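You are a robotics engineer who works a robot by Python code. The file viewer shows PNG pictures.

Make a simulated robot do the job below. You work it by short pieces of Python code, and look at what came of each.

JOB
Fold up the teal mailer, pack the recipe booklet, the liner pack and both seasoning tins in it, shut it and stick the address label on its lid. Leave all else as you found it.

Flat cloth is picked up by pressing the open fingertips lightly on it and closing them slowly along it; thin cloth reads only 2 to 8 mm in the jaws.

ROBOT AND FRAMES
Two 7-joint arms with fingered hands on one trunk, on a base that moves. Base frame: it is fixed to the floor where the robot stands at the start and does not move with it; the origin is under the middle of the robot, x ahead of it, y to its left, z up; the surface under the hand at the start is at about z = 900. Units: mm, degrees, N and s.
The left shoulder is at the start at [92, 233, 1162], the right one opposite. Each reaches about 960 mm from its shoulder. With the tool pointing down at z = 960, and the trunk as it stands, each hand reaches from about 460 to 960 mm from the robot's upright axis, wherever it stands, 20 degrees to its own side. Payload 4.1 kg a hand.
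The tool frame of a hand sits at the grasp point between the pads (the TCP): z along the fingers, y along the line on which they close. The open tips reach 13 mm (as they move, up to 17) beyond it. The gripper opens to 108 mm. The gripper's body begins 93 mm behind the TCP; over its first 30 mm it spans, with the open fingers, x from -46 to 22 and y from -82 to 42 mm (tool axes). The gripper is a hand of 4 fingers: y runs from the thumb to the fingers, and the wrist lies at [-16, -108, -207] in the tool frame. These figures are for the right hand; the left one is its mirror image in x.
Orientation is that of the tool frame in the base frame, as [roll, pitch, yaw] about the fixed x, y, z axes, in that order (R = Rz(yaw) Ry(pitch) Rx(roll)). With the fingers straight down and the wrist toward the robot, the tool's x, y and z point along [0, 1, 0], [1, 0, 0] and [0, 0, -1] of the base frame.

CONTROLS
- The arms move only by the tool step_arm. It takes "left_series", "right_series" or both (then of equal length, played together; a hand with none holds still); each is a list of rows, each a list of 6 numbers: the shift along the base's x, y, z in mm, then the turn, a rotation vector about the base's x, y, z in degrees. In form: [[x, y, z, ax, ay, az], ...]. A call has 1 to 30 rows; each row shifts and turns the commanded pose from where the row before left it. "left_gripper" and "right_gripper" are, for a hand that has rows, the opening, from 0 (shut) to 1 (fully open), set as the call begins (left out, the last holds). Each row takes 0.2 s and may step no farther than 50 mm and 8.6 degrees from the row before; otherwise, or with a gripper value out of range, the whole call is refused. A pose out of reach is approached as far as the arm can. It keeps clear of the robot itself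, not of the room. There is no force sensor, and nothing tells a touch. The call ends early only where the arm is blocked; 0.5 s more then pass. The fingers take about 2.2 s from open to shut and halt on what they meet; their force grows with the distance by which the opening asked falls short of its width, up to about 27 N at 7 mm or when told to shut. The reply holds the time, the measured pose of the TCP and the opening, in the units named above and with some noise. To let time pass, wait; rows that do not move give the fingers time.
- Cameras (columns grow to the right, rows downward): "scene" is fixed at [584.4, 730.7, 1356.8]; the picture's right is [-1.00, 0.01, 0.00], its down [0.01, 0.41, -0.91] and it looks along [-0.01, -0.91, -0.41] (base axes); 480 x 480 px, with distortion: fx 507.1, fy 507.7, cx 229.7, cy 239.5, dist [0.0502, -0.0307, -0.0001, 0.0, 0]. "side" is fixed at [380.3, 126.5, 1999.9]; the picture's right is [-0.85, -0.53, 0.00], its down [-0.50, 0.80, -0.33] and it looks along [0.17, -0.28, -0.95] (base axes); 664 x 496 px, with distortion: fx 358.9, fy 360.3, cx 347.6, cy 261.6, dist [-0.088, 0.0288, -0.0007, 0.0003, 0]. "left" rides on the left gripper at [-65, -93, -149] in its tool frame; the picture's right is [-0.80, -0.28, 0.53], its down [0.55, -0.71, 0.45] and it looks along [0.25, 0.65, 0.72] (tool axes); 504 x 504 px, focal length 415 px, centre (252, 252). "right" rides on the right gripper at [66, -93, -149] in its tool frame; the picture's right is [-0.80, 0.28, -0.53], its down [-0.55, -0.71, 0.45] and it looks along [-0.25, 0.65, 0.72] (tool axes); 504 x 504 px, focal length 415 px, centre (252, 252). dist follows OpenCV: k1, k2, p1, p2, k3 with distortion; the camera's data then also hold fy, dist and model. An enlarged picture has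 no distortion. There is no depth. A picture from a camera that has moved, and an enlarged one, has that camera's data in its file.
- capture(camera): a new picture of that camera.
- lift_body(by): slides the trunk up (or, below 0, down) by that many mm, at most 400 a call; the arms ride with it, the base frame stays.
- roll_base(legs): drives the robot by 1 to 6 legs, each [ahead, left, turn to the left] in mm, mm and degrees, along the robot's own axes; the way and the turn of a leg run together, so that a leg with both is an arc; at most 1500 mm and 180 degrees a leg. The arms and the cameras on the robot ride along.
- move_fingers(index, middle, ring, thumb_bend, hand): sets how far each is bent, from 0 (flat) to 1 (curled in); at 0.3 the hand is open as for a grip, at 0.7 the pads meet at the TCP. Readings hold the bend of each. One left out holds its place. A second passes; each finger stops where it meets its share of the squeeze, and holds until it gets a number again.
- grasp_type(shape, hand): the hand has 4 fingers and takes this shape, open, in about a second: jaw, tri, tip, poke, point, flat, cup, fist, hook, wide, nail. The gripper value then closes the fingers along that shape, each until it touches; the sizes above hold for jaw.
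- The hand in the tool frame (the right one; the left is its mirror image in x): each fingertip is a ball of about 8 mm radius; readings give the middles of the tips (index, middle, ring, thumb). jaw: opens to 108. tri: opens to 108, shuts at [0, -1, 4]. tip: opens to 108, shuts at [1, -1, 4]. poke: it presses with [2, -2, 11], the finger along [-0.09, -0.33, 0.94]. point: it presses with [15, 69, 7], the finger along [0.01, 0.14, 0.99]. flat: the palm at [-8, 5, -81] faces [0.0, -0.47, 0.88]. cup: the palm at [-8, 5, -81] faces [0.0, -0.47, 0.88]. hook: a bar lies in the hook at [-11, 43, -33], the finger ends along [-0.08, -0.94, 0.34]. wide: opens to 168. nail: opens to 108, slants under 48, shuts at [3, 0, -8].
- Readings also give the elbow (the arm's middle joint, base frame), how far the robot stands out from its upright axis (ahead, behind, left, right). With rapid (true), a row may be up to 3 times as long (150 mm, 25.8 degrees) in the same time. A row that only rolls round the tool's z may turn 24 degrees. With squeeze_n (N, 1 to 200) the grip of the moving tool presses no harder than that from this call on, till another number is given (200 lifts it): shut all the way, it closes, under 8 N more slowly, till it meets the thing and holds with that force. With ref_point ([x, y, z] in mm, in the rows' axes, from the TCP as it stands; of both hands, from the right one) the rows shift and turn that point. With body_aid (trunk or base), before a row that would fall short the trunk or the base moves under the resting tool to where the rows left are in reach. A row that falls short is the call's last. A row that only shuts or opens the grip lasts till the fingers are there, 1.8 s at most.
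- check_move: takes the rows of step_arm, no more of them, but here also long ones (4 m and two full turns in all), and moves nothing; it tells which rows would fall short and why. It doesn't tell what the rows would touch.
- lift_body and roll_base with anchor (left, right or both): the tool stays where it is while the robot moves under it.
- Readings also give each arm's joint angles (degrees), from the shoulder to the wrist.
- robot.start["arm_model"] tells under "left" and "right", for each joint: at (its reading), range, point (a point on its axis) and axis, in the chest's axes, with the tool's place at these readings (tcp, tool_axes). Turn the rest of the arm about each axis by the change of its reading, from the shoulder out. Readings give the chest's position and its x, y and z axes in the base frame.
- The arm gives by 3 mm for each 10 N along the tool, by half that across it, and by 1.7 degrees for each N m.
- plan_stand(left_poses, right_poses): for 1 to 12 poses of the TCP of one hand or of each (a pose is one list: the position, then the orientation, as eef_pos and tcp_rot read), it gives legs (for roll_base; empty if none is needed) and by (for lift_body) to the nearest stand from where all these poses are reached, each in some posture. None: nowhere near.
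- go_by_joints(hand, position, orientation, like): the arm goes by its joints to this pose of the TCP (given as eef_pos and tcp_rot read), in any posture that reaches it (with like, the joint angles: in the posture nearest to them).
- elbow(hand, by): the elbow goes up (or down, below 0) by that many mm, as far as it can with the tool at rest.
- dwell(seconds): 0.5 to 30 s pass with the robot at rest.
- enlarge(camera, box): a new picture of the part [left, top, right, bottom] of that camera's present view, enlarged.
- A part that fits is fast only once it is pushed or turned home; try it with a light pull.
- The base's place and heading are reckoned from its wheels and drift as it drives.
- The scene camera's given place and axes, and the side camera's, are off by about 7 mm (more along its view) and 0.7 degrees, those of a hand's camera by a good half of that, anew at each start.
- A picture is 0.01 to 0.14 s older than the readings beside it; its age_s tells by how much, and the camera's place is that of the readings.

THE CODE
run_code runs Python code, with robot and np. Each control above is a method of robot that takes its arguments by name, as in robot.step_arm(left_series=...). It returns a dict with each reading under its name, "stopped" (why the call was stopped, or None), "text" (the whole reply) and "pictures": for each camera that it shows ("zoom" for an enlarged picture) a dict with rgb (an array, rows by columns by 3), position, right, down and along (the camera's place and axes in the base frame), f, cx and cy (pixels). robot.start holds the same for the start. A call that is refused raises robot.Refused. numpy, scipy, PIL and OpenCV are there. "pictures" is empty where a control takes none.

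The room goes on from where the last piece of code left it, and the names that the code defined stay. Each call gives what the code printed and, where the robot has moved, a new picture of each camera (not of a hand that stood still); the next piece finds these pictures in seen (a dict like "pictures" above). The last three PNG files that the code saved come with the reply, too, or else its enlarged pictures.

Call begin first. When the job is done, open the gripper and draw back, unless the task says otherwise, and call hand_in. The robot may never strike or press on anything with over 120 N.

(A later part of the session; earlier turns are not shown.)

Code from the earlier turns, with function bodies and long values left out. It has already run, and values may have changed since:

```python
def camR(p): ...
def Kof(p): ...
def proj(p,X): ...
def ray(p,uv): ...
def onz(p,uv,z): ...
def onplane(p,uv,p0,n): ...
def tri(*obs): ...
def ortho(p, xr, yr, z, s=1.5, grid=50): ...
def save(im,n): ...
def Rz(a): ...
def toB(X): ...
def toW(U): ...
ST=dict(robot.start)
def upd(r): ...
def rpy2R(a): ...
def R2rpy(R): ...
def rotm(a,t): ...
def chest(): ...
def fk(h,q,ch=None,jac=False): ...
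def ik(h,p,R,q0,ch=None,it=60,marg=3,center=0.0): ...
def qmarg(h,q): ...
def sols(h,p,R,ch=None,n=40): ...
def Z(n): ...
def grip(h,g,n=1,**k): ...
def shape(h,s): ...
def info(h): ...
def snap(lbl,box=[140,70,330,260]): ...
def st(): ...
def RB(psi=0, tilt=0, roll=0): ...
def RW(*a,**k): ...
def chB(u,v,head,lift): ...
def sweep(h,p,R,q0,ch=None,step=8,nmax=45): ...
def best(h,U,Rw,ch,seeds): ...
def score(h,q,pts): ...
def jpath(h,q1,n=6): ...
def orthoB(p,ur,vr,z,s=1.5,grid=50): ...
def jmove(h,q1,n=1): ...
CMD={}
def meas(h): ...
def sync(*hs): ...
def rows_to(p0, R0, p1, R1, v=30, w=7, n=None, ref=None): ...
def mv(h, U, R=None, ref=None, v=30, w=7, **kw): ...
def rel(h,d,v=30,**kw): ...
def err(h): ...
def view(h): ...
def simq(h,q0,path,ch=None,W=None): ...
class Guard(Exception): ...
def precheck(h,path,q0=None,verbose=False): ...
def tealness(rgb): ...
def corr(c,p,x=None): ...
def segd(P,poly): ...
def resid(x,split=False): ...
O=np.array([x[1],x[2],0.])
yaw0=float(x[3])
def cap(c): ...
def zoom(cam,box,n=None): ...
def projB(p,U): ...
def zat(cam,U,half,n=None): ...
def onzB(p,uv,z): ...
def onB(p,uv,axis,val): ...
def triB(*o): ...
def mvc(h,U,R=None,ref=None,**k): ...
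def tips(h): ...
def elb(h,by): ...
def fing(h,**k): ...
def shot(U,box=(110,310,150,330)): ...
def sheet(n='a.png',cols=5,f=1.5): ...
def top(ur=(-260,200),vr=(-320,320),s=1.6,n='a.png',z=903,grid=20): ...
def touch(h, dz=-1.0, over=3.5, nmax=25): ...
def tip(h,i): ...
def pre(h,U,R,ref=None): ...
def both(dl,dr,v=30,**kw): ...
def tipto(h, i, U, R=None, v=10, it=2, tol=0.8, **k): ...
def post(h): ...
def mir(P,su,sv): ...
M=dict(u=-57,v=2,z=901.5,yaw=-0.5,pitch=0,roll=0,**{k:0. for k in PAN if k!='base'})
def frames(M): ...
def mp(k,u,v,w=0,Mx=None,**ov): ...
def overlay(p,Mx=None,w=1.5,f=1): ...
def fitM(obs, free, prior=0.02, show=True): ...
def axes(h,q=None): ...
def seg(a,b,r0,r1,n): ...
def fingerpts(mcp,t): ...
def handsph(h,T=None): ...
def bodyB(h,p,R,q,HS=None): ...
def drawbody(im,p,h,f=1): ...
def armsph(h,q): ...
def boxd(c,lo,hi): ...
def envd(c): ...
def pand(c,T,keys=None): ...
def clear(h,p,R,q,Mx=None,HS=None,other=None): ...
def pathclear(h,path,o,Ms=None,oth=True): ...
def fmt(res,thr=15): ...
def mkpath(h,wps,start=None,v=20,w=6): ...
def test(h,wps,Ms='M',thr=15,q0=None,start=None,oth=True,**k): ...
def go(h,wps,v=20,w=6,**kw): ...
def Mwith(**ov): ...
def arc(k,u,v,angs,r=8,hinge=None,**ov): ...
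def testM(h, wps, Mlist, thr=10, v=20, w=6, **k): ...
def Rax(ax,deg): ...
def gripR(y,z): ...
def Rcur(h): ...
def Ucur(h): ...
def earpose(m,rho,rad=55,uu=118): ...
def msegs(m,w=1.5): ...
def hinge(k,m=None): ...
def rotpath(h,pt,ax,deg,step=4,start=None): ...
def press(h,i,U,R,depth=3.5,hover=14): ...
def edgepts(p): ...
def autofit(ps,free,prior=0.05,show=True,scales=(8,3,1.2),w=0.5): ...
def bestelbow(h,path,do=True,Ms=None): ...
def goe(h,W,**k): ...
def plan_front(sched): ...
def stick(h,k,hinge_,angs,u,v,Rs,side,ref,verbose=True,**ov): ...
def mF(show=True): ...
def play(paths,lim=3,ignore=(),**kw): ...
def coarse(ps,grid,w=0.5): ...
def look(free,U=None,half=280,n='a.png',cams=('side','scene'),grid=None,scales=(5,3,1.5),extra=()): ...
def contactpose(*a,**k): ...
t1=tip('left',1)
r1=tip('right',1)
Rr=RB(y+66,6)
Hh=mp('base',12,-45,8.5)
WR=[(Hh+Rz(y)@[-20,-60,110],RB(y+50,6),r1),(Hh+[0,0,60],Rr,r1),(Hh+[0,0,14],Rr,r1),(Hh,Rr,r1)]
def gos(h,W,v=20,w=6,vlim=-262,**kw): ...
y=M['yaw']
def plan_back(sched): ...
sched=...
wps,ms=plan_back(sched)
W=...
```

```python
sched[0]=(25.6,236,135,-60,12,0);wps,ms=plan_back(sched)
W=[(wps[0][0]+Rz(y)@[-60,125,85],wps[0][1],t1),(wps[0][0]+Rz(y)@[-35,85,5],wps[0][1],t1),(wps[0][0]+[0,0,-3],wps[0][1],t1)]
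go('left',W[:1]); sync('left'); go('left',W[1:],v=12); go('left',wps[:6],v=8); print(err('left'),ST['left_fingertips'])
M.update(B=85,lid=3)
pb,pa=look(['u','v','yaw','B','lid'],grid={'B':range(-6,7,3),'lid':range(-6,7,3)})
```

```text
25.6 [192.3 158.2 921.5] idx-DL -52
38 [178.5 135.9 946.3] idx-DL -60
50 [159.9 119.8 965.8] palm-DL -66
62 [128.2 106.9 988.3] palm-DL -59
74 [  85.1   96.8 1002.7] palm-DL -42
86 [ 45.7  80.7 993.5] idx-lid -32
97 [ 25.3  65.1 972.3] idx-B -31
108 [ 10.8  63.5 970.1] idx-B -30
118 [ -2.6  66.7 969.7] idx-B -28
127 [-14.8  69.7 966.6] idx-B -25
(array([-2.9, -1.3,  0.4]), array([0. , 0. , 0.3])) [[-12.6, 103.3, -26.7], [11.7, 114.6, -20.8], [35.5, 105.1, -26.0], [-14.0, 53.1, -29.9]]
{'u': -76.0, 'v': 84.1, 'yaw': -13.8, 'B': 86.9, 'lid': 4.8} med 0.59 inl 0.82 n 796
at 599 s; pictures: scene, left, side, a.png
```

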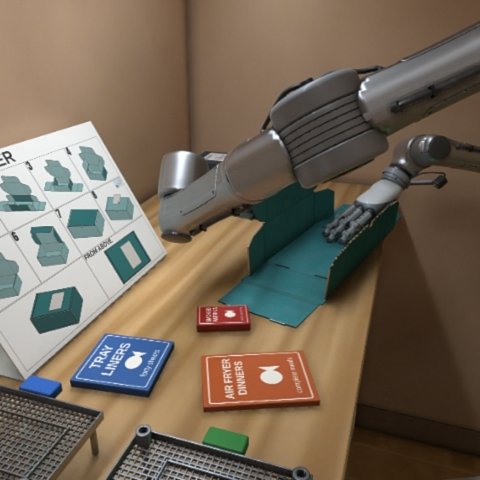

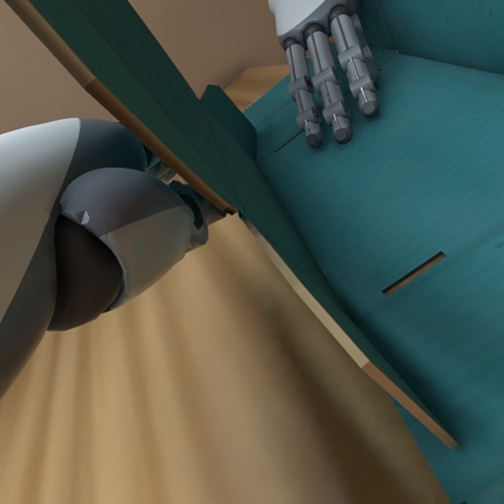

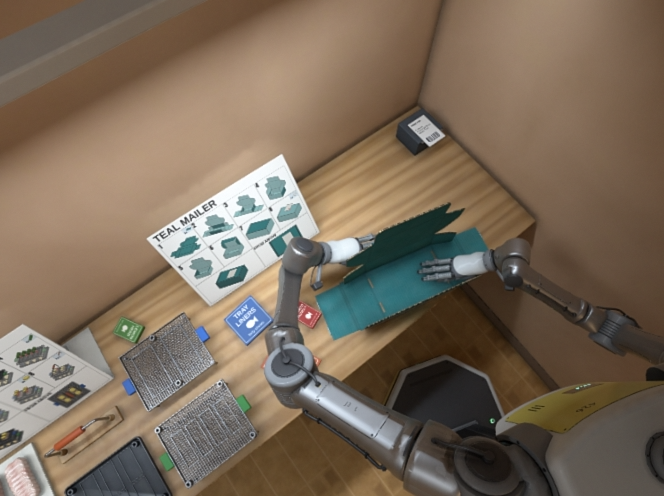

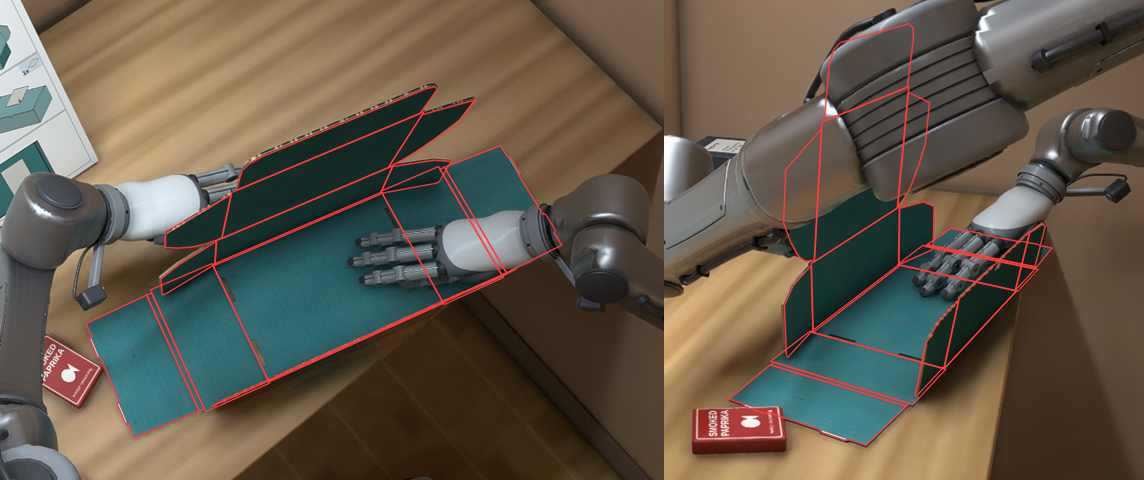

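```python
sched[-1]=(123,143,0,-100,-3,3);wps,ms=plan_back(sched)
go('left',wps[6:8],v=8); print(err('left'),tips('right')[:,2])
M.update(B=107,lid=3);pb,pa=look(['u','v','yaw','B','lid'],grid={'B':range(-6,7,3),'lid':range(-6,7,3)},n='b.png')
if abs(M['yaw']+13.8)<2:
    wps,ms=plan_back(sched);go('left',wps[8:],v=8); print(err('left'),tips('right')[:,2]); upd(robot.dwell(seconds=2))
    M.update(B=121,lid=4,BL=3,BR=3);pb,pa=look(['u','v','yaw','B','lid'],grid={'B':range(-6,7,3),'lid':range(-6,7,3)})
```

```text
25.6 [196.  156.3 913.9] idx-DL -61
38 [180.4 134.4 943.9] idx-DL -63
50 [160.  118.8 965.8] palm-DL -66
62 [128.3 106.  988.3] palm-DL -59
74 [  85.2   96.  1002.7] palm-DL -42
86 [ 45.2  80.1 993.6] idx-lid -32
97 [ 24.4  64.6 972.2] idx-B -30
108 [  9.3  63.2 969.6] idx-B -28
118 [ -4.5  66.5 968.6] idx-B -25
123 [-11.4  68.2 967. ] idx-B -24
(array([-0. , -0.5,  1.4]), array([-0.7, -0.1,  0.9])) [912.8 909.2 911.7 914.7]
{'u': -75.9, 'v': 83.9, 'yaw': -12.7, 'B': 102.3, 'lid': 5.0} med 0.56 inl 0.88 n 663
25.6 [192.8 161.6 918.1] idx-DL -56
38 [178.5 139.2 945.4] idx-DL -61
50 [159.5 123.  965.8] palm-DL -66
62 [128.  109.6 988.3] palm-DL -59
74 [  85.1   98.8 1002.7] palm-DL -42
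86 [ 42.8  82.7 993.7] thumb-lid -29
97 [ 21.8  67.  971.8] idx-B -27
108 [  7.6  65.1 968.9] idx-B -26
118 [ -5.4  68.  967.9] idx-B -24
123 [-11.9  69.5 966.3] idx-B -23
(array([ 0.5, -1.9,  1.2]), array([-0.5,  0.1,  1.7])) [916.1 912.8 915.3 917.1]
{'u': -85.5, 'v': 85.9, 'yaw': -11.5, 'B': 121.0, 'lid': 6.4} med 1.02 inl 0.83 n 690
at 604 s; pictures: scene, left, side, b.png, a.png
```

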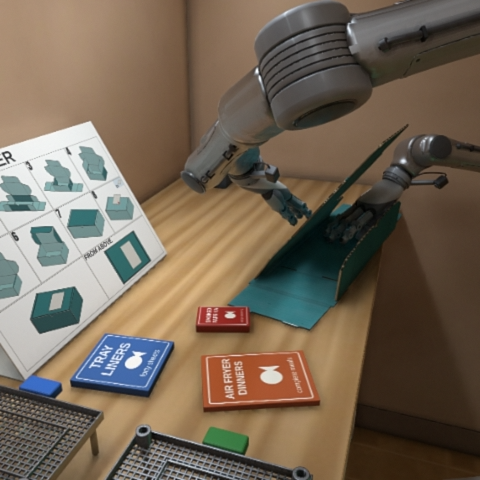

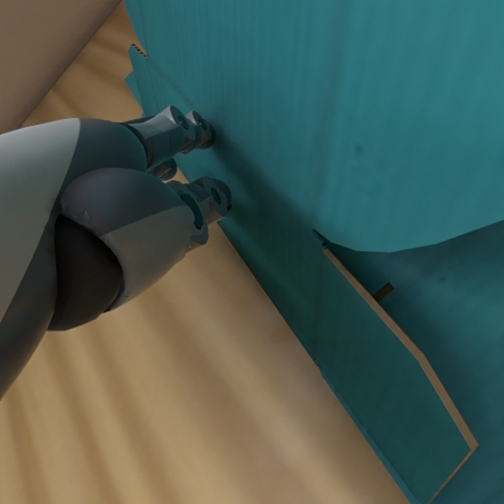

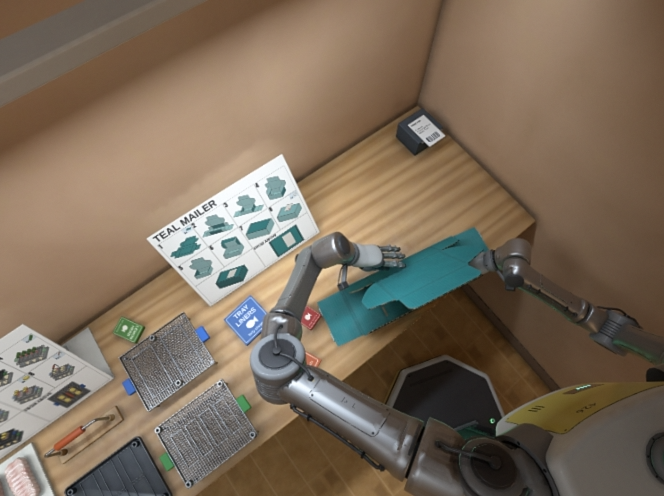

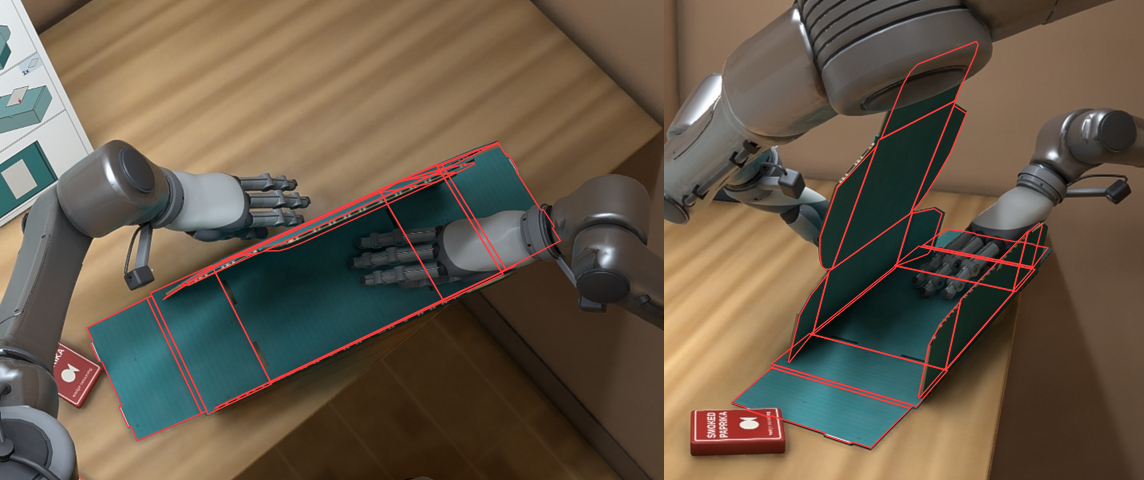

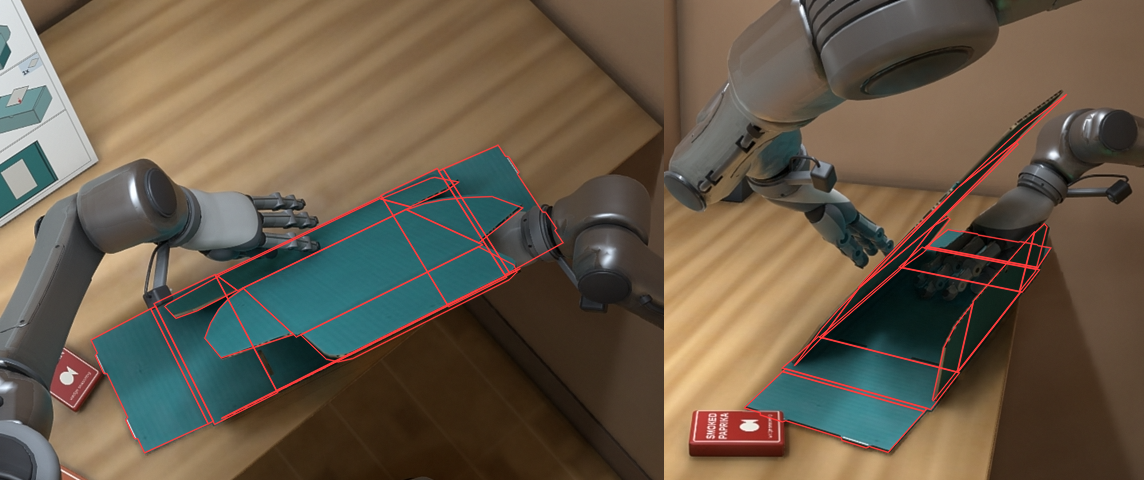

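```python
go('left',[wps[8],wps[7],wps[6]],v=8); rel('left',[30,0,10],v=8); rel('left',[25,0,10],v=10); rel('left',[-20,170,50]); upd(robot.dwell(seconds=1))
M.update(B=88,lid=4)
pb,pa=look(['u','v','yaw','B','lid','BL','BR'],grid={'B':range(-12,13,3),'lid':range(-6,7,3)},extra=('left',))
```

```text
{'u': -83.5, 'v': 84.4, 'yaw': -11.2, 'B': 81.4, 'lid': 2.7, 'BL': 6.4, 'BR': 8.9} med 0.83 inl 0.81 n 1253
Traceback (most recent call last):
  File "code114", line 4, in <module>
    pb,pa=look(['u','v','yaw','B','lid','BL','BR'],grid={'B':range(-12,13,3),'lid':range(-6,7,3)},extra=('left',))
    ^^^^^
ValueError: too many values to unpack (expected 2)
at 611 s; pictures: scene, left, side, a.png
```

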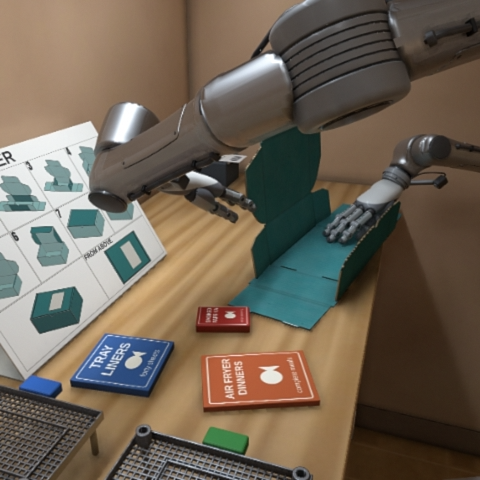

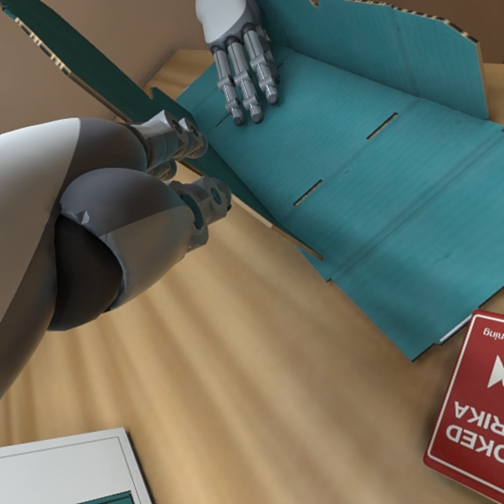

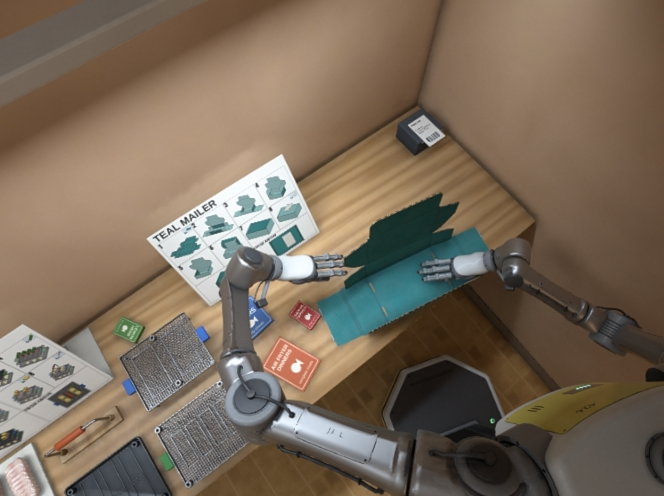

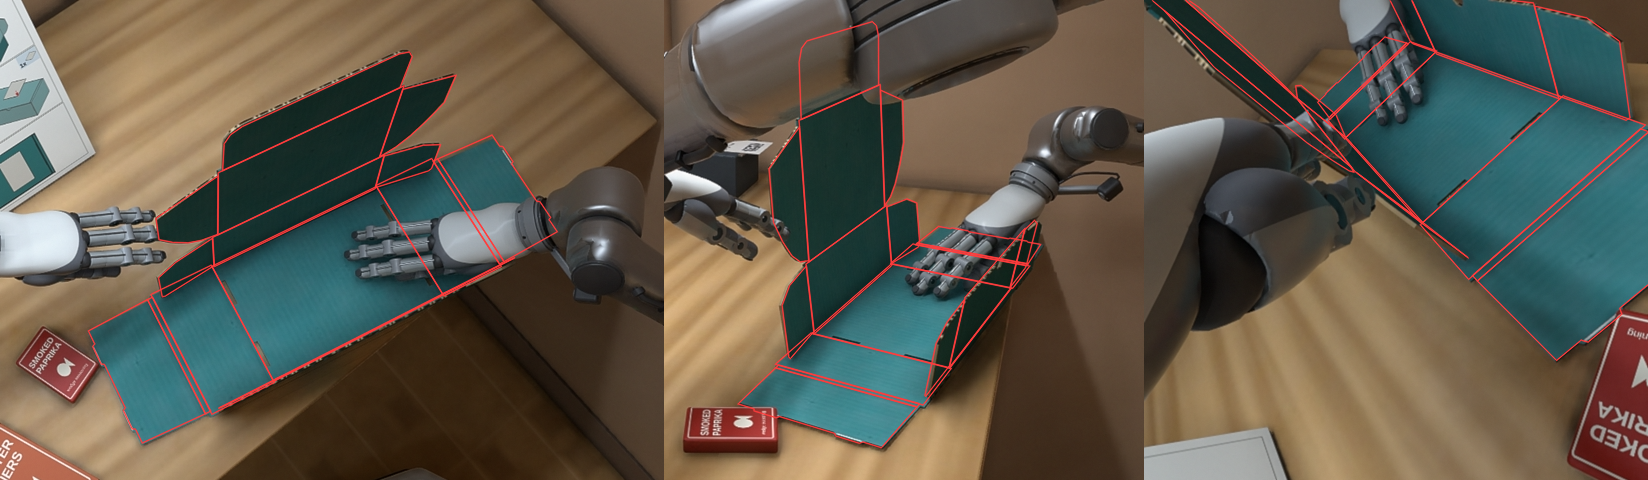

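```python
y=M['yaw'];rel('right',[0,0,-4],v=4);print(tips('right')[:,2],err('right'))
sched=[(80,175,25,-97,14,3),(90,160,10,-100,10,0),(99,148,5,-100,6,0),(110,143,0,-100,0,0),(120,143,0,-100,-2,2),(129,143,0,-100,-4,3)]
wps,ms=plan_back(sched)
W=[(wps[0][0]+Rz(y)@[15,170,10],wps[0][1],t1),(wps[0][0]+[12,0,0],wps[0][1],t1)]
testM('left',W+wps,[M]*2+ms,thr=12)
go('left',W[:1]);sync('left');go('left',W[1:],v=15);go('left',wps,v=8);print(err('left'),tips('right')[:,2]); upd(robot.dwell(seconds=2))
M.update(B=126,lid=5,BL=3,BR=3);pb,pa=look(['u','v','yaw','B','lid'],grid={'B':range(-6,7,3),'lid':range(-6,7,3)},n='b.png')
go('left',wps[1:-1][::-1],v=8); rel('left',[30,0,10],v=8); rel('left',[-10,170,40]); upd(robot.dwell(seconds=1))
M.update(B=88,lid=4,BL=5,BR=7)
ps=look(['u','v','yaw','B','lid','BL','BR'],grid={'B':range(-12,13,3),'lid':range(-6,7,3)},extra=('left',))
```

```text
Traceback (most recent call last):
  File "code115", line 2, in <module>
    y=M['yaw'];rel('right',[0,0,-4],v=4);print(tips('right')[:,2],err('right'))
               ~~~^^^^^^^^^^^^^^^^^^^^^^
  File "code17", line 36, in rel
    p,R=CMD[h]; return play({h:rows_to(p,R,p+Rz(yaw0)@np.array(d,float),R,v)},**kw)
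                       ~~~~^^^^^^^^^^^^^^^^^^^^^^^^^^^^^^^^^^^^^^^^^^^^^^^^^^^^^^^^
  File "code99", line 9, in play
    if bad: raise Guard(h+' '+fmt(bad))
            ^^^^^^^^^^^^^^^^^^^^^^^^^^^
Guard: right mid-table:-11@0
at 611 s; pictures: none, as the robot has not moved
```

```python
rel('right',[0,0,-4],v=4,ignore=(('mid','table'),('idx','table'),('ring','table'),('thumb','table')));print(tips('right')[:,2],err('right'))
sched=[(80,175,25,-97,14,3),(90,160,10,-100,10,0),(99,148,5,-100,6,0),(110,143,0,-100,0,0),(120,143,0,-100,-2,2),(129,143,0,-100,-4,3)]
wps,ms=plan_back(sched)
W=[(wps[0][0]+Rz(y)@[15,170,10],wps[0][1],t1),(wps[0][0]+[12,0,0],wps[0][1],t1)]
testM('left',W+wps,[M]*2+ms,thr=12)
go('left',W[:1]);sync('left');go('left',W[1:],v=15);go('left',wps,v=8);print(err('left'),tips('right')[:,2]); upd(robot.dwell(seconds=2))
M.update(B=126,lid=5,BL=3,BR=3);pb,pa=look(['u','v','yaw','B','lid'],grid={'B':range(-6,7,3),'lid':range(-6,7,3)},n='b.png')
go('left',wps[1:-1][::-1],v=8); rel('left',[30,0,10],v=8); rel('left',[-10,170,40]); upd(robot.dwell(seconds=1))
M.update(B=88,lid=4,BL=5,BR=7)
ps=look(['u','v','yaw','B','lid','BL','BR'],grid={'B':range(-12,13,3),'lid':range(-6,7,3)},extra=('left',))
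```

```text
[911.9 907.9 910.7 911.1] (array([-2. ,  0.2,  5.2]), array([ 1.7, -1.8,  0.1]))
80 [ 47.4  83.9 989. ] idx-lid -32
90 [ 27.9  72.5 981. ] idx-lid -31
99 [ 15.1  69.9 972.9] idx-B -30
110 [ -0.   67.9 969.7] idx-B -28
120 [-14.1  70.6 968. ] idx-B -25
129 [-26.5  73.1 963.7] idx-B -22
left marg 31 err 0.1 vmin 239 elbclr 241 q [ 57.3  57.4 -86.1  78.7 -57.4  45.7  98. ] elb [-105.4  521.5 1308.6]
   n 21 idx-B:-0@20 idx-lid:0@15 palm-DL:4@13 thumb-lid:6@13 thumb-B:6@13 idx-DL:7@13 palm-lid:10@13 thumb-DL:10@13 thumb-BL:11@13
(array([ 0.3, -2.3, -0.7]), array([ 0.2, -0.2,  0.9])) [911.4 907.8 910.3 912. ]
{'u': -88.4, 'v': 86.0, 'yaw': -11.0, 'B': 122.8, 'lid': 5.8} med 0.57 inl 0.86 n 629
{'u': -86.8, 'v': 82.4, 'yaw': -10.9, 'B': 92.0, 'lid': 5.7, 'BL': 7.8, 'BR': 7.2} med 1.07 inl 0.66 n 1133
at 627 s; pictures: scene, left, side, b.png, a.png
```

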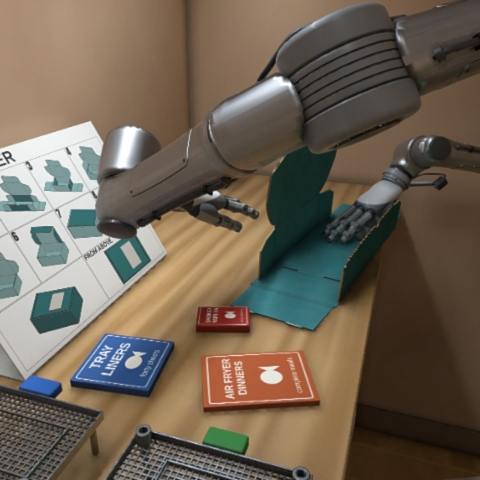

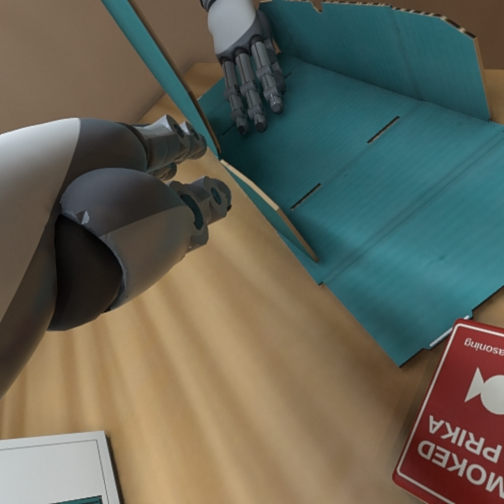

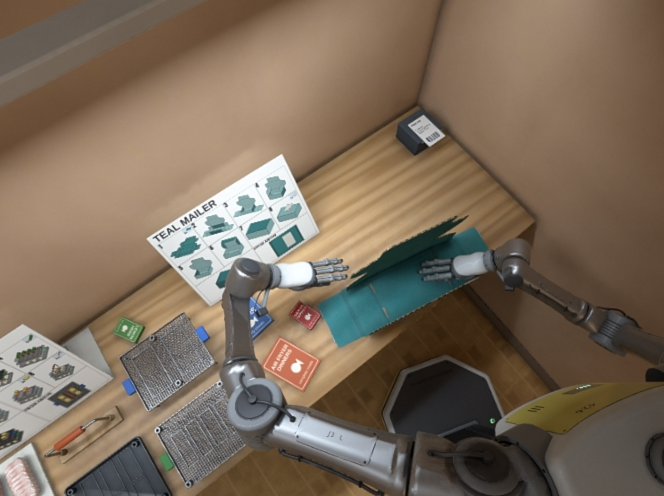

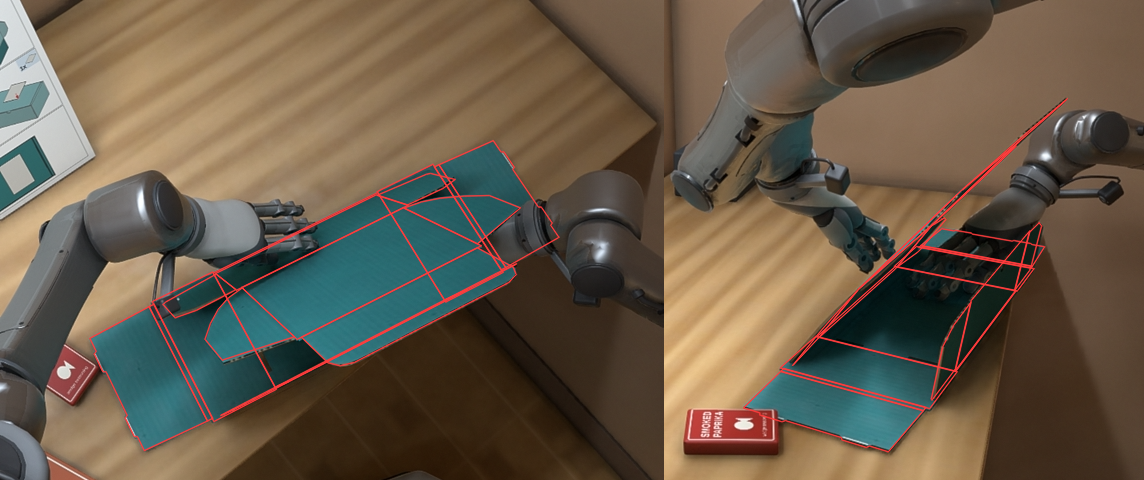

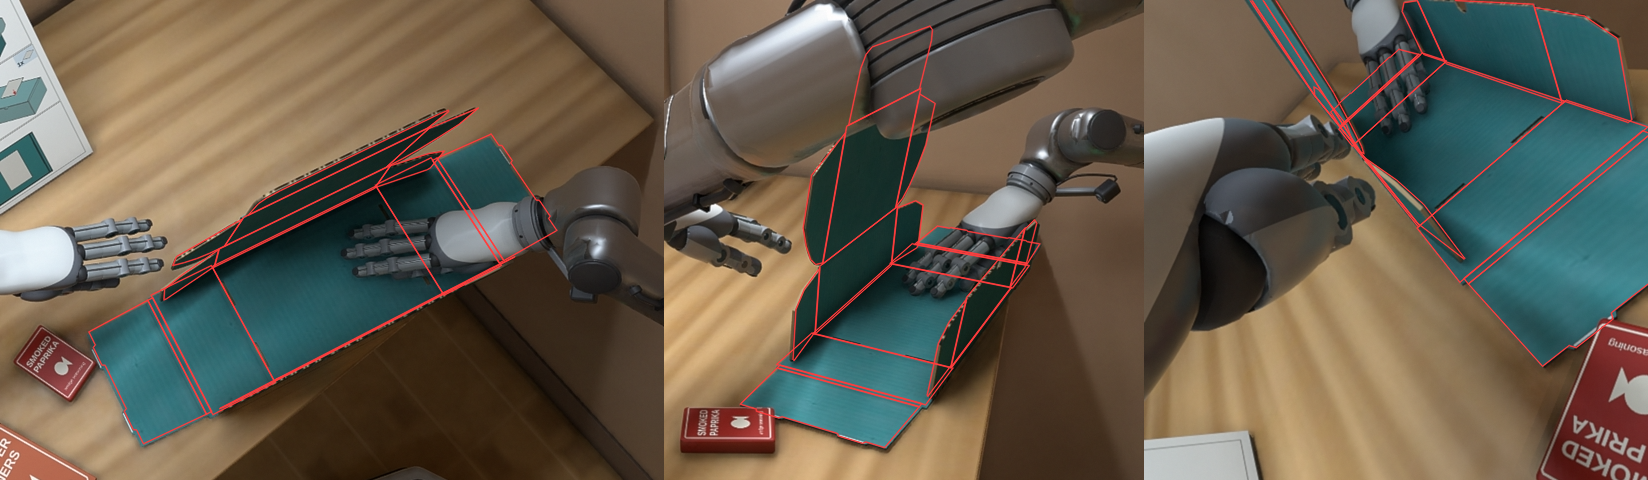

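```python
DRR=np.eye(3);DRT=np.zeros(3);O_true=O.copy();yaw_true=yaw0
_corr=corr
def corr(c,p,x=None):
    q=_corr(c,p,x)
    if c in('side','scene'):
        q['position']=DRR@q['position']+DRT
        for k in('right','down','along'): q[k]=DRR@q[k]
    return q
def apply_drift(A,Bq):
    # A: (u,v,yaw) of a thing by the fixed cameras, Bq: the same by the hand cameras
    global DRR,DRT,O,yaw0
    da=Bq[2]-A[2];a=toW([A[0],A[1],0]);b=toW([Bq[0],Bq[1],0]);R=Rz(da);t=b-R@a
    DRR,DRT=R@DRR,R@DRT+t;O=R@O+t;yaw0+=da
def drift(hands,free=('B','lid','F')):
    autofit([zat(c,(M['u']+20,M['v'],990),280) for c in('side','scene')],['u','v','yaw']+list(free),scales=(4,2,1.2));A=[M[k] for k in('u','v','yaw')];keep=dict(M)
    autofit(hands,['u','v','yaw'],scales=(6,3,1.5));Bq=[M[k] for k in('u','v','yaw')];M.update(keep);return A,Bq
hp=[cap('left')]
go('left',[(mp('base',-20,330,190),RB(y-85,5),t1)]);upd(robot.dwell(seconds=0.5));hp.append(cap('left'))
rel('right',[0,0,20],v=8);gos('right',[(mp('base',-40,-150,170),RB(y+35,0),r1)]);upd(robot.dwell(seconds=0.5));hp.append(cap('right'))
A,Bq=drift(hp)
for p in hp: keep=dict(M);autofit([p],['u','v','yaw'],scales=(6,3,1.5));M.update(keep)
save(np.hstack([overlay(p) for p in hp]),'a.png')
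```

```text
Traceback (most recent call last):
  File "code117", line 20, in <module>
    rel('right',[0,0,20],v=8);gos('right',[(mp('base',-40,-150,170),RB(y+35,0),r1)]);upd(robot.dwell(seconds=0.5));hp.append(cap('right'))
                              ~~~^^^^^^^^^^^^^^^^^^^^^^^^^^^^^^^^^^^^^^^^^^^^^^^^^^^
  File "code109", line 6, in gos
    if not bad: return play({h:path},**kw)
                       ~~~~^^^^^^^^^^^^^^^
  File "code99", line 6, in play
    raise Guard('%s marg %.1f err %.1f vmin %.0f q %s'%(h,m,E,vmin,min(o,key=lambda t:qmarg(h,t[0]))[0]))
Guard: right marg 1.9 err 16.4 vmin -230 q [  -0.    -1.9  -16.3  142.1   17.1 -108.4  -19.6]
at 632 s; pictures: scene, right, left, side
```

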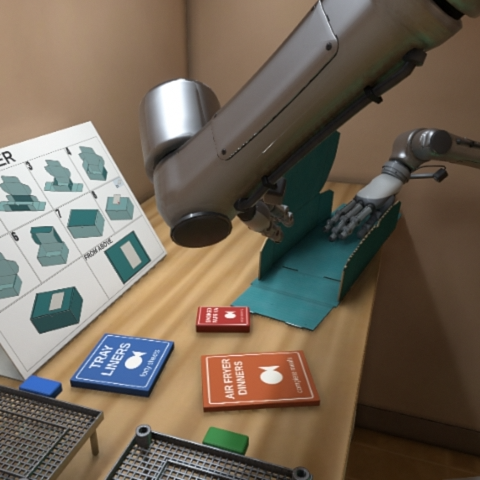

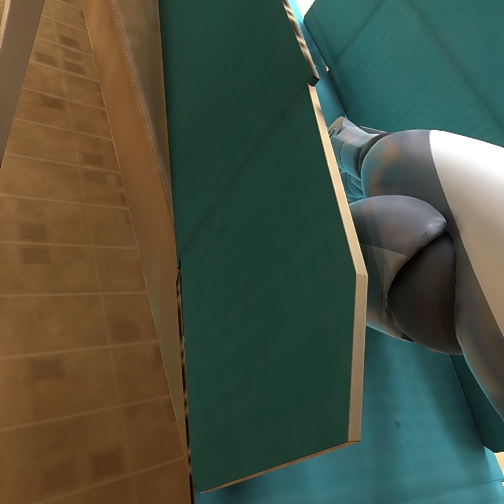

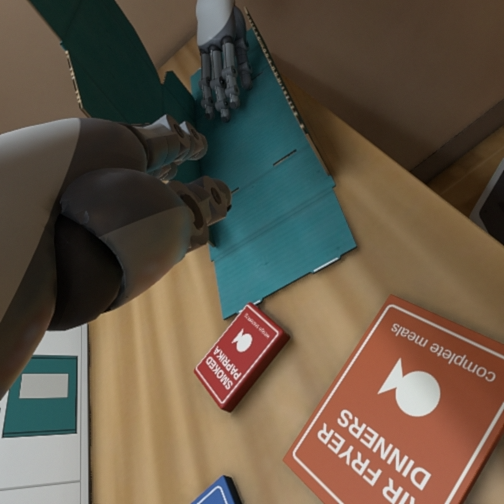

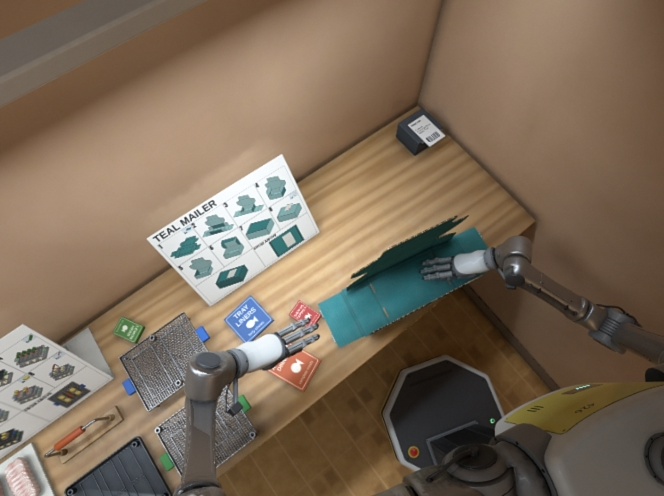

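```python
def base(du,dv,dh=0,dz=0,anchor='both'):
    hd=ST['robot x, y, heading'][2]-yaw0;d=Rz(-hd-dh/2)@[du,dv,0];k={'anchor':anchor} if anchor else {}
    if du or dv or dh: upd(robot.roll_base(legs=[[float(d[0]),float(d[1]),float(dh)]],**k))
    if ST['stopped']: print('STOP',ST['stopped'])
    if dz: upd(robot.lift_body(by=float(dz),**k))
    if ST['stopped']: print('STOP',ST['stopped'])
    sync();print('robot',toB(np.r_[ST['robot x, y, heading'][:2],0]),ST['robot x, y, heading'][2]-yaw0,ST['chest position'][2])
rel('right',[0,0,40]); base(-45,0,0,28)
gos('right',[(mp('base',10,-170,150),RB(y+45,0),r1)]);upd(robot.dwell(seconds=0.5));hp=[cap('right'),cap('left')]
go('left',[(mp('base',40,290,130),RB(y-75,0),t1)]);upd(robot.dwell(seconds=0.5));hp.append(cap('left'))
A,Bq=drift(hp)
for p in hp: keep=dict(M);autofit([p],['u','v','yaw'],scales=(6,3,1.5));M.update(keep)
save(np.hstack([overlay(p) for p in hp]),'a.png')
```

```text
robot [-649.6  167.9    0. ] -19.252091686356295 1422.4
elbow -266.9662951135506 [-585.5 -174.1 1058.2]
{'u': -88.7, 'v': 85.2, 'yaw': -10.9, 'B': 92.1, 'lid': 5.1, 'F': 86.3} med 0.55 inl 0.86 n 778
{'u': -87.3, 'v': 83.0, 'yaw': -11.4} med 1.21 inl 0.70 n 962
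{'u': -87.7, 'v': 84.4, 'yaw': -11.3} med 0.62 inl 0.93 n 262
{'u': -85.4, 'v': 82.3, 'yaw': -10.9} med 0.77 inl 0.68 n 391
{'u': -87.5, 'v': 82.6, 'yaw': -11.4} med 0.89 inl 0.79 n 309
at 642 s; pictures: scene, right, left, side, a.png
```

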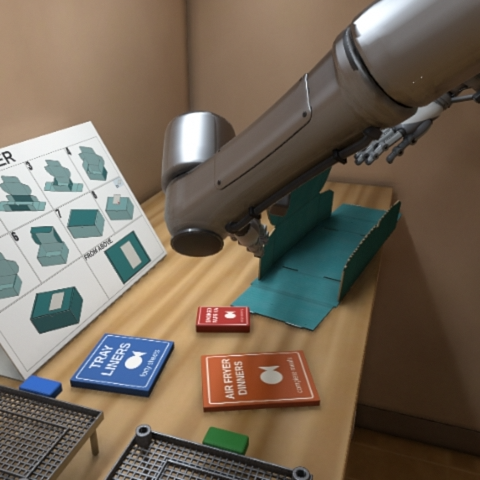

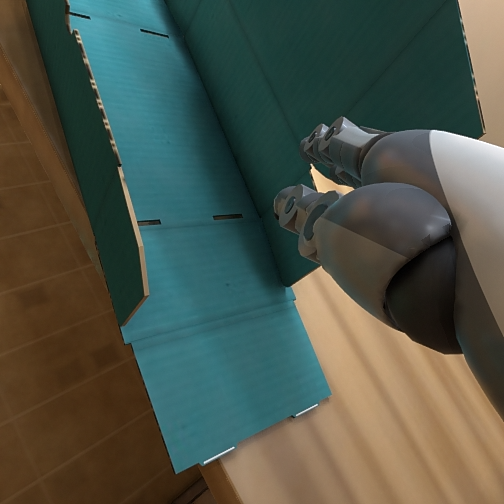

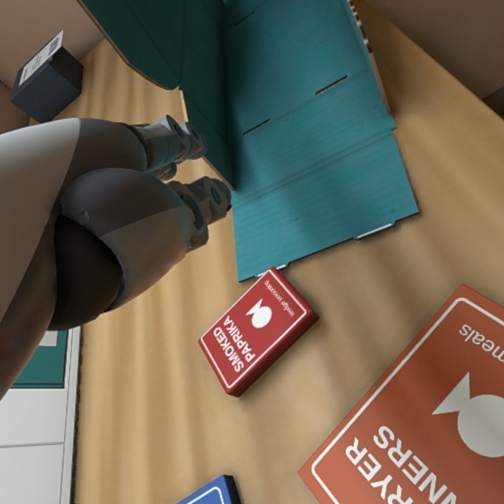

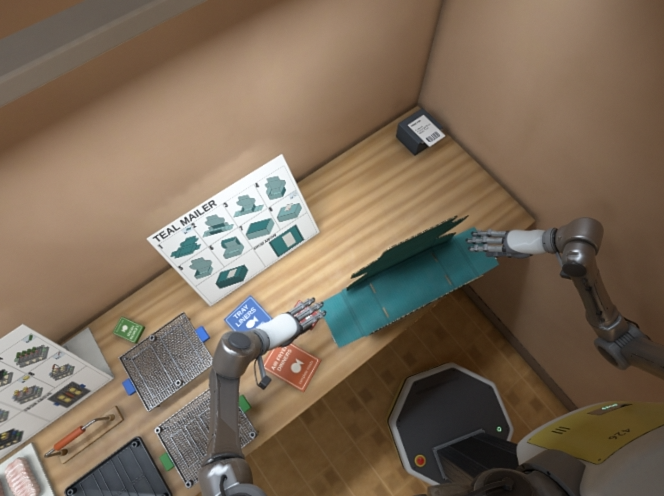

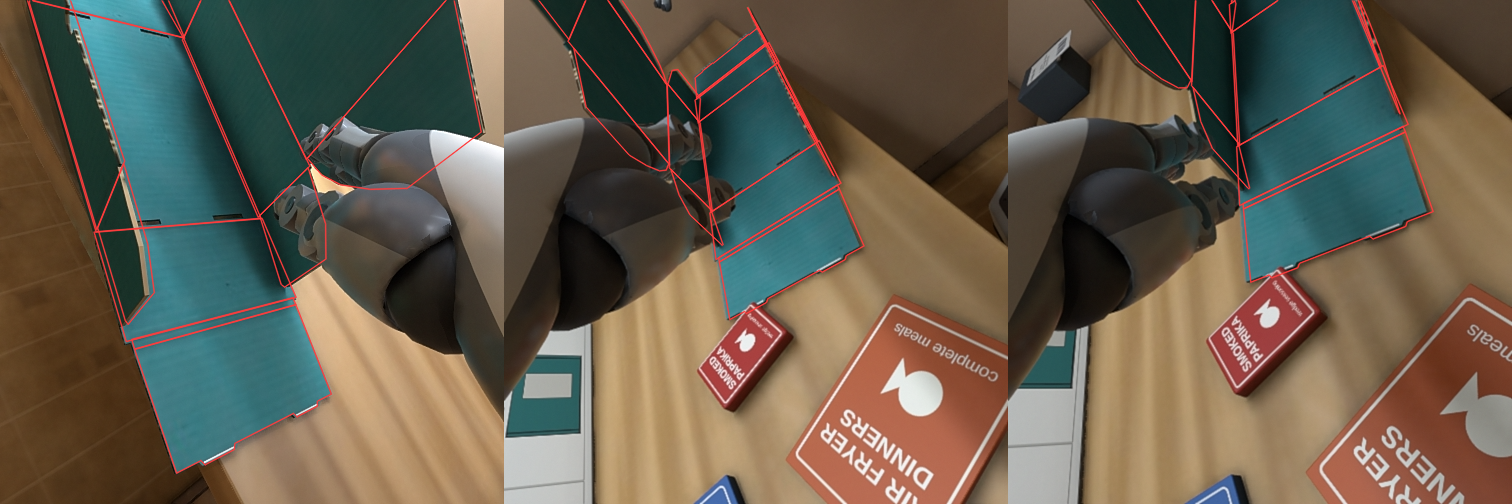

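```python
apply_drift(A,Bq);y=M['yaw'];M['F']=84.5
shape('right','jaw');upd(robot.dwell(seconds=1));sync()
Rr=RB(y+66,0);H=mp('base',-6,-33,12.5)
WR=[(H+Rz(y)@[-25,-60,130],Rr,None),(H+Rz(y)@[-8,0,110],Rr,None),(H+[0,0,12],Rr,None)]
test('right',WR+[(H,Rr,None)],thr=20)
gos('right',WR);mvc('right',H+[0,0,10],Rr);rel('right',[0,0,-17],v=5);print(tips('right')[:,2],err('right')[0]);st()
t1=tip('left',1);Rl=RB(y-55,5)
ms=[Mwith(B=a,lid=3) for a in [94,87,80,75]];wps=[]
for m in ms:
    P,who,w=contactpose('left',m,'B',146,92,Rl,t1,['B','BL','lid','DL'],side=1,w0=60.);print(P,who,round(w));wps.append((P,Rl,t1))
W=[(wps[0][0]+Rz(y)@[-45,90,70],Rl,t1),(wps[0][0]+Rz(y)@[-12,8,5],Rl,t1)]
testM('left',W+wps,[M]*2+ms,thr=15);
```

```text
right marg 21 err 0.2 vmin -198 elbclr 194 q [ 24.8   1.7 -35.3  87.8  34.9 -72.7 -30.1] elb [-480.2 -121.8 1084.2]
   n 18 mid-base:-2@17 idx-base:-0@17 thumb-base:1@17 mid-table:2@17 idx-table:3@17 ring-base:4@17 thumb-table:4@17 ring-table:7@17 thumb-R1:19@17 palm-lid:20@11
[911.8 913.  915.9 910.1] [ 0.6 -0.3  6.9]
left B [ -18.1  476.2 1012.3] [179.9, 0.0, -16.5] q [30.7, 84.8, -69.1, 78.8, -33.8, 46.9, 77.6] elbB [-283.1  680.1 1388.8]
right B [-100.3   53.7  913.9] [178.5, 0.5, 124.3] q [30.8, 12.2, -49.0, 89.9, 42.6, -61.7, -18.8] elbB [-466.4 -191.3 1109. ]
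t 650.9 stopped None robot [-137.9, 30.9, -39.6] chest [-135.4, 30.0, 1422.8] out [615.0, 289.0, 701.0, 351.0]
[-19.3 165.5 965.2] ring-B -23
[-11.  163.9 968.1] ring-B -23
[ -2.2 162.2 969.8] ring-B -22
[  4.3 161.  970.3] ring-B -21
left marg 36 err 0.1 vmin 347 elbclr 345 q [ 47.2  69.9 -94.7  94.6 -42.    2.2 111. ] elb [-211.2  610.7 1344.7]
   n 18 ring-B:0@14 ring-BL:1@14 ring-lid:6@17 ring-DL:7@17 mid-B:12@17
at 651 s; pictures: scene, right, side
```

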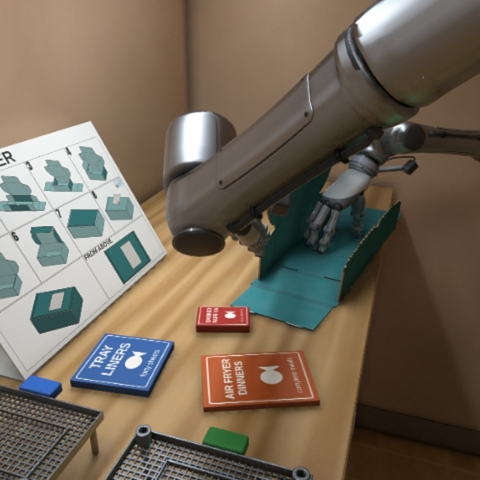

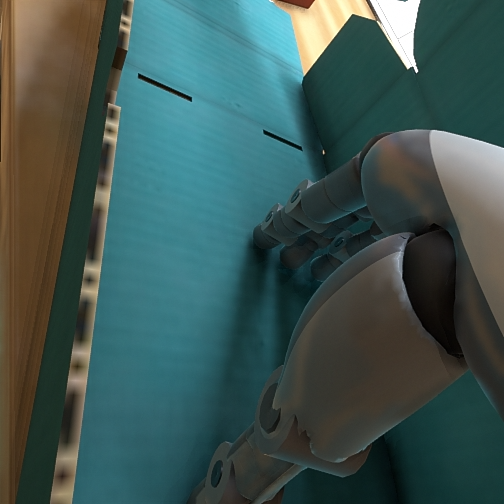

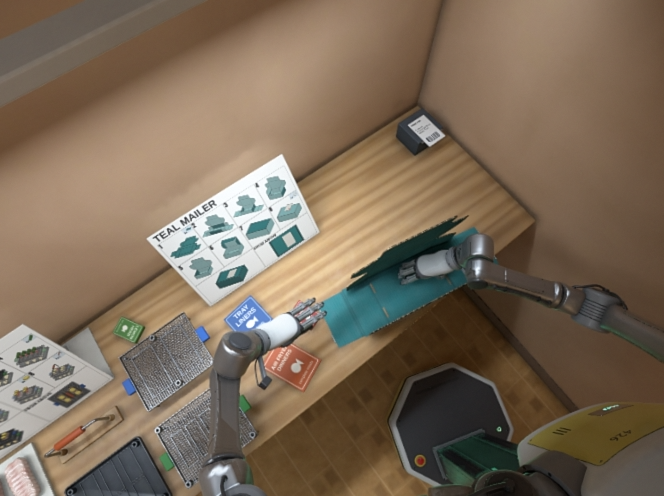

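```python
import inspect
st()
print({k:(round(v,1) if isinstance(v,(int,float,np.floating)) else v) for k,v in M.items()})
for w in W: print('W',np.round(w[0],1))
for w in wps: print('wps',np.round(w[0],1))
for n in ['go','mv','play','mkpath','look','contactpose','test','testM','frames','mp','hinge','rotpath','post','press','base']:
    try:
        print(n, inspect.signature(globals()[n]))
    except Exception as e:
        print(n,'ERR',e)
ps=look([])
```

```text
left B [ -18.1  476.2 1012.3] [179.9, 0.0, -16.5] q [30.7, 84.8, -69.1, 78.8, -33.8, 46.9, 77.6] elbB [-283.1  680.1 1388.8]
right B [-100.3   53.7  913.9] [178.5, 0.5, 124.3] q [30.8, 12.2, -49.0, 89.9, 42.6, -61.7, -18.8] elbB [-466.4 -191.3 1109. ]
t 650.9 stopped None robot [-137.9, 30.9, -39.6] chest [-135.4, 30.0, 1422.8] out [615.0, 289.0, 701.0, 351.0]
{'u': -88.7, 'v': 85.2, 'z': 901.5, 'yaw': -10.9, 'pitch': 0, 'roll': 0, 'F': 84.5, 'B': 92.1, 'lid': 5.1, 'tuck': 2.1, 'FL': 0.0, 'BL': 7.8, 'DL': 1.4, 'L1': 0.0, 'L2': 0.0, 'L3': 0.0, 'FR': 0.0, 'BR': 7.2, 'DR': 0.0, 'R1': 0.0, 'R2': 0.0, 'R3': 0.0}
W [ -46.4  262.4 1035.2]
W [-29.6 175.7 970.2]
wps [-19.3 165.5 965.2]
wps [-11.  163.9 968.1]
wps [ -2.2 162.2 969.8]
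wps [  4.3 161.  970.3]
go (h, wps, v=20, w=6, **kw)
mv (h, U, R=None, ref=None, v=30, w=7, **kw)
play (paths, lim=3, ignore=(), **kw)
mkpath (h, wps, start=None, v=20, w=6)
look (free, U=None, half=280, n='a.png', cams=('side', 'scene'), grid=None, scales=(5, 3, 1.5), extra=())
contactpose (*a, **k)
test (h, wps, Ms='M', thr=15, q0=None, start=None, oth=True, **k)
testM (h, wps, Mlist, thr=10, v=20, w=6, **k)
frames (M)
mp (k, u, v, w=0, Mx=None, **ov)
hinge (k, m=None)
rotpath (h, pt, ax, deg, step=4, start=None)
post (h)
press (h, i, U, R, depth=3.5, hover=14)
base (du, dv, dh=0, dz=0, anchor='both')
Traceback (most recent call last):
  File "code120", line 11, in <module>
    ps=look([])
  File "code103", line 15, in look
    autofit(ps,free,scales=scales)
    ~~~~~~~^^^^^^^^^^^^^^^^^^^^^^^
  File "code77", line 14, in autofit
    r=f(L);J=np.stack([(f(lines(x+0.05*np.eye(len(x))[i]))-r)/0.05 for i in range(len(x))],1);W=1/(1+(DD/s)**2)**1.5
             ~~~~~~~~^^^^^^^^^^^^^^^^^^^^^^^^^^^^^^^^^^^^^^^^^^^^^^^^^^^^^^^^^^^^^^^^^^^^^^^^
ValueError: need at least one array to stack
at 651 s; pictures: 802_zoom.png, 804_zoom.png
```

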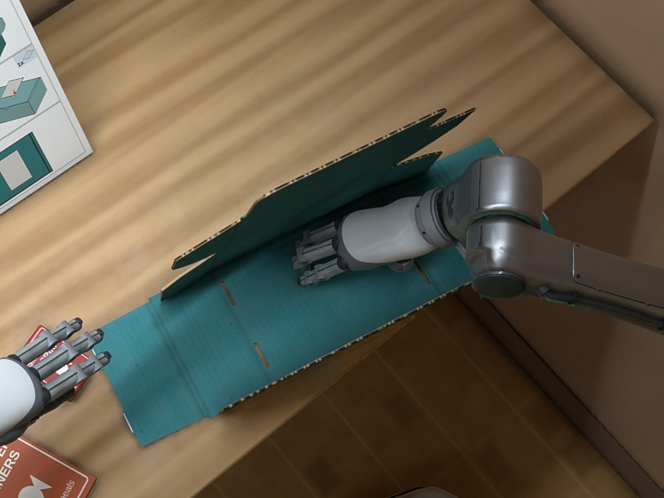

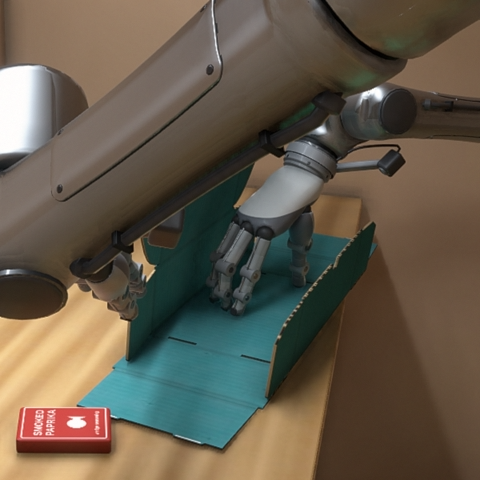

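```python
go('left',W,v=25); info('left'); print(err('left'))
go('left',wps,v=8); info('left'); print(err('left'))
go('left',[wps[0]],v=10)
ps=look(['u','v','yaw','B','lid','F'],grid={'B':[-15,-12,-9,-6,-3,0]})
print({k:round(float(v),1) for k,v in M.items()})
```

```text
left [429.9, -69.0, 938.6] [175.5, 0.1, 3.0] w 0.1 flat [0.0, 0.0, 0.0, 0.3] [[-11.4, 103.4, -26.1], [11.7, 114.6, -20.8], [35.5, 105.1, -26.0], [-13.8, 54.6, -30.0]]
(array([ 0.5,  0.5, -0.9]), array([ 0.4,  0.3, -0.3]))
left [456.0, -97.5, 938.5] [175.5, 0.1, 3.0] w 0.1 flat [0.0, 0.0, 0.0, 0.3] [[-11.4, 103.4, -26.1], [11.7, 114.6, -20.8], [35.5, 105.9, -26.5], [-13.8, 54.6, -30.0]]
(array([ 1.2, -2.2, -1.1]), array([ 0.4,  0.3, -0.3]))
{'u': -85.6, 'v': 85.6, 'yaw': -10.6, 'B': 77.7, 'lid': 3.1, 'F': 108.8} med 0.82 inl 0.85 n 973
{'u': -85.6, 'v': 85.6, 'z': 901.5, 'yaw': -10.6, 'pitch': 0.0, 'roll': 0.0, 'F': 108.8, 'B': 77.7, 'lid': 3.1, 'tuck': 2.1, 'FL': 0.0, 'BL': 7.8, 'DL': 1.4, 'L1': 0.0, 'L2': 0.0, 'L3': 0.0, 'FR': 0.0, 'BR': 7.2, 'DR': 0.0, 'R1': 0.0, 'R2': 0.0, 'R3': 0.0}
at 659 s; pictures: scene, left, side, a.png
```

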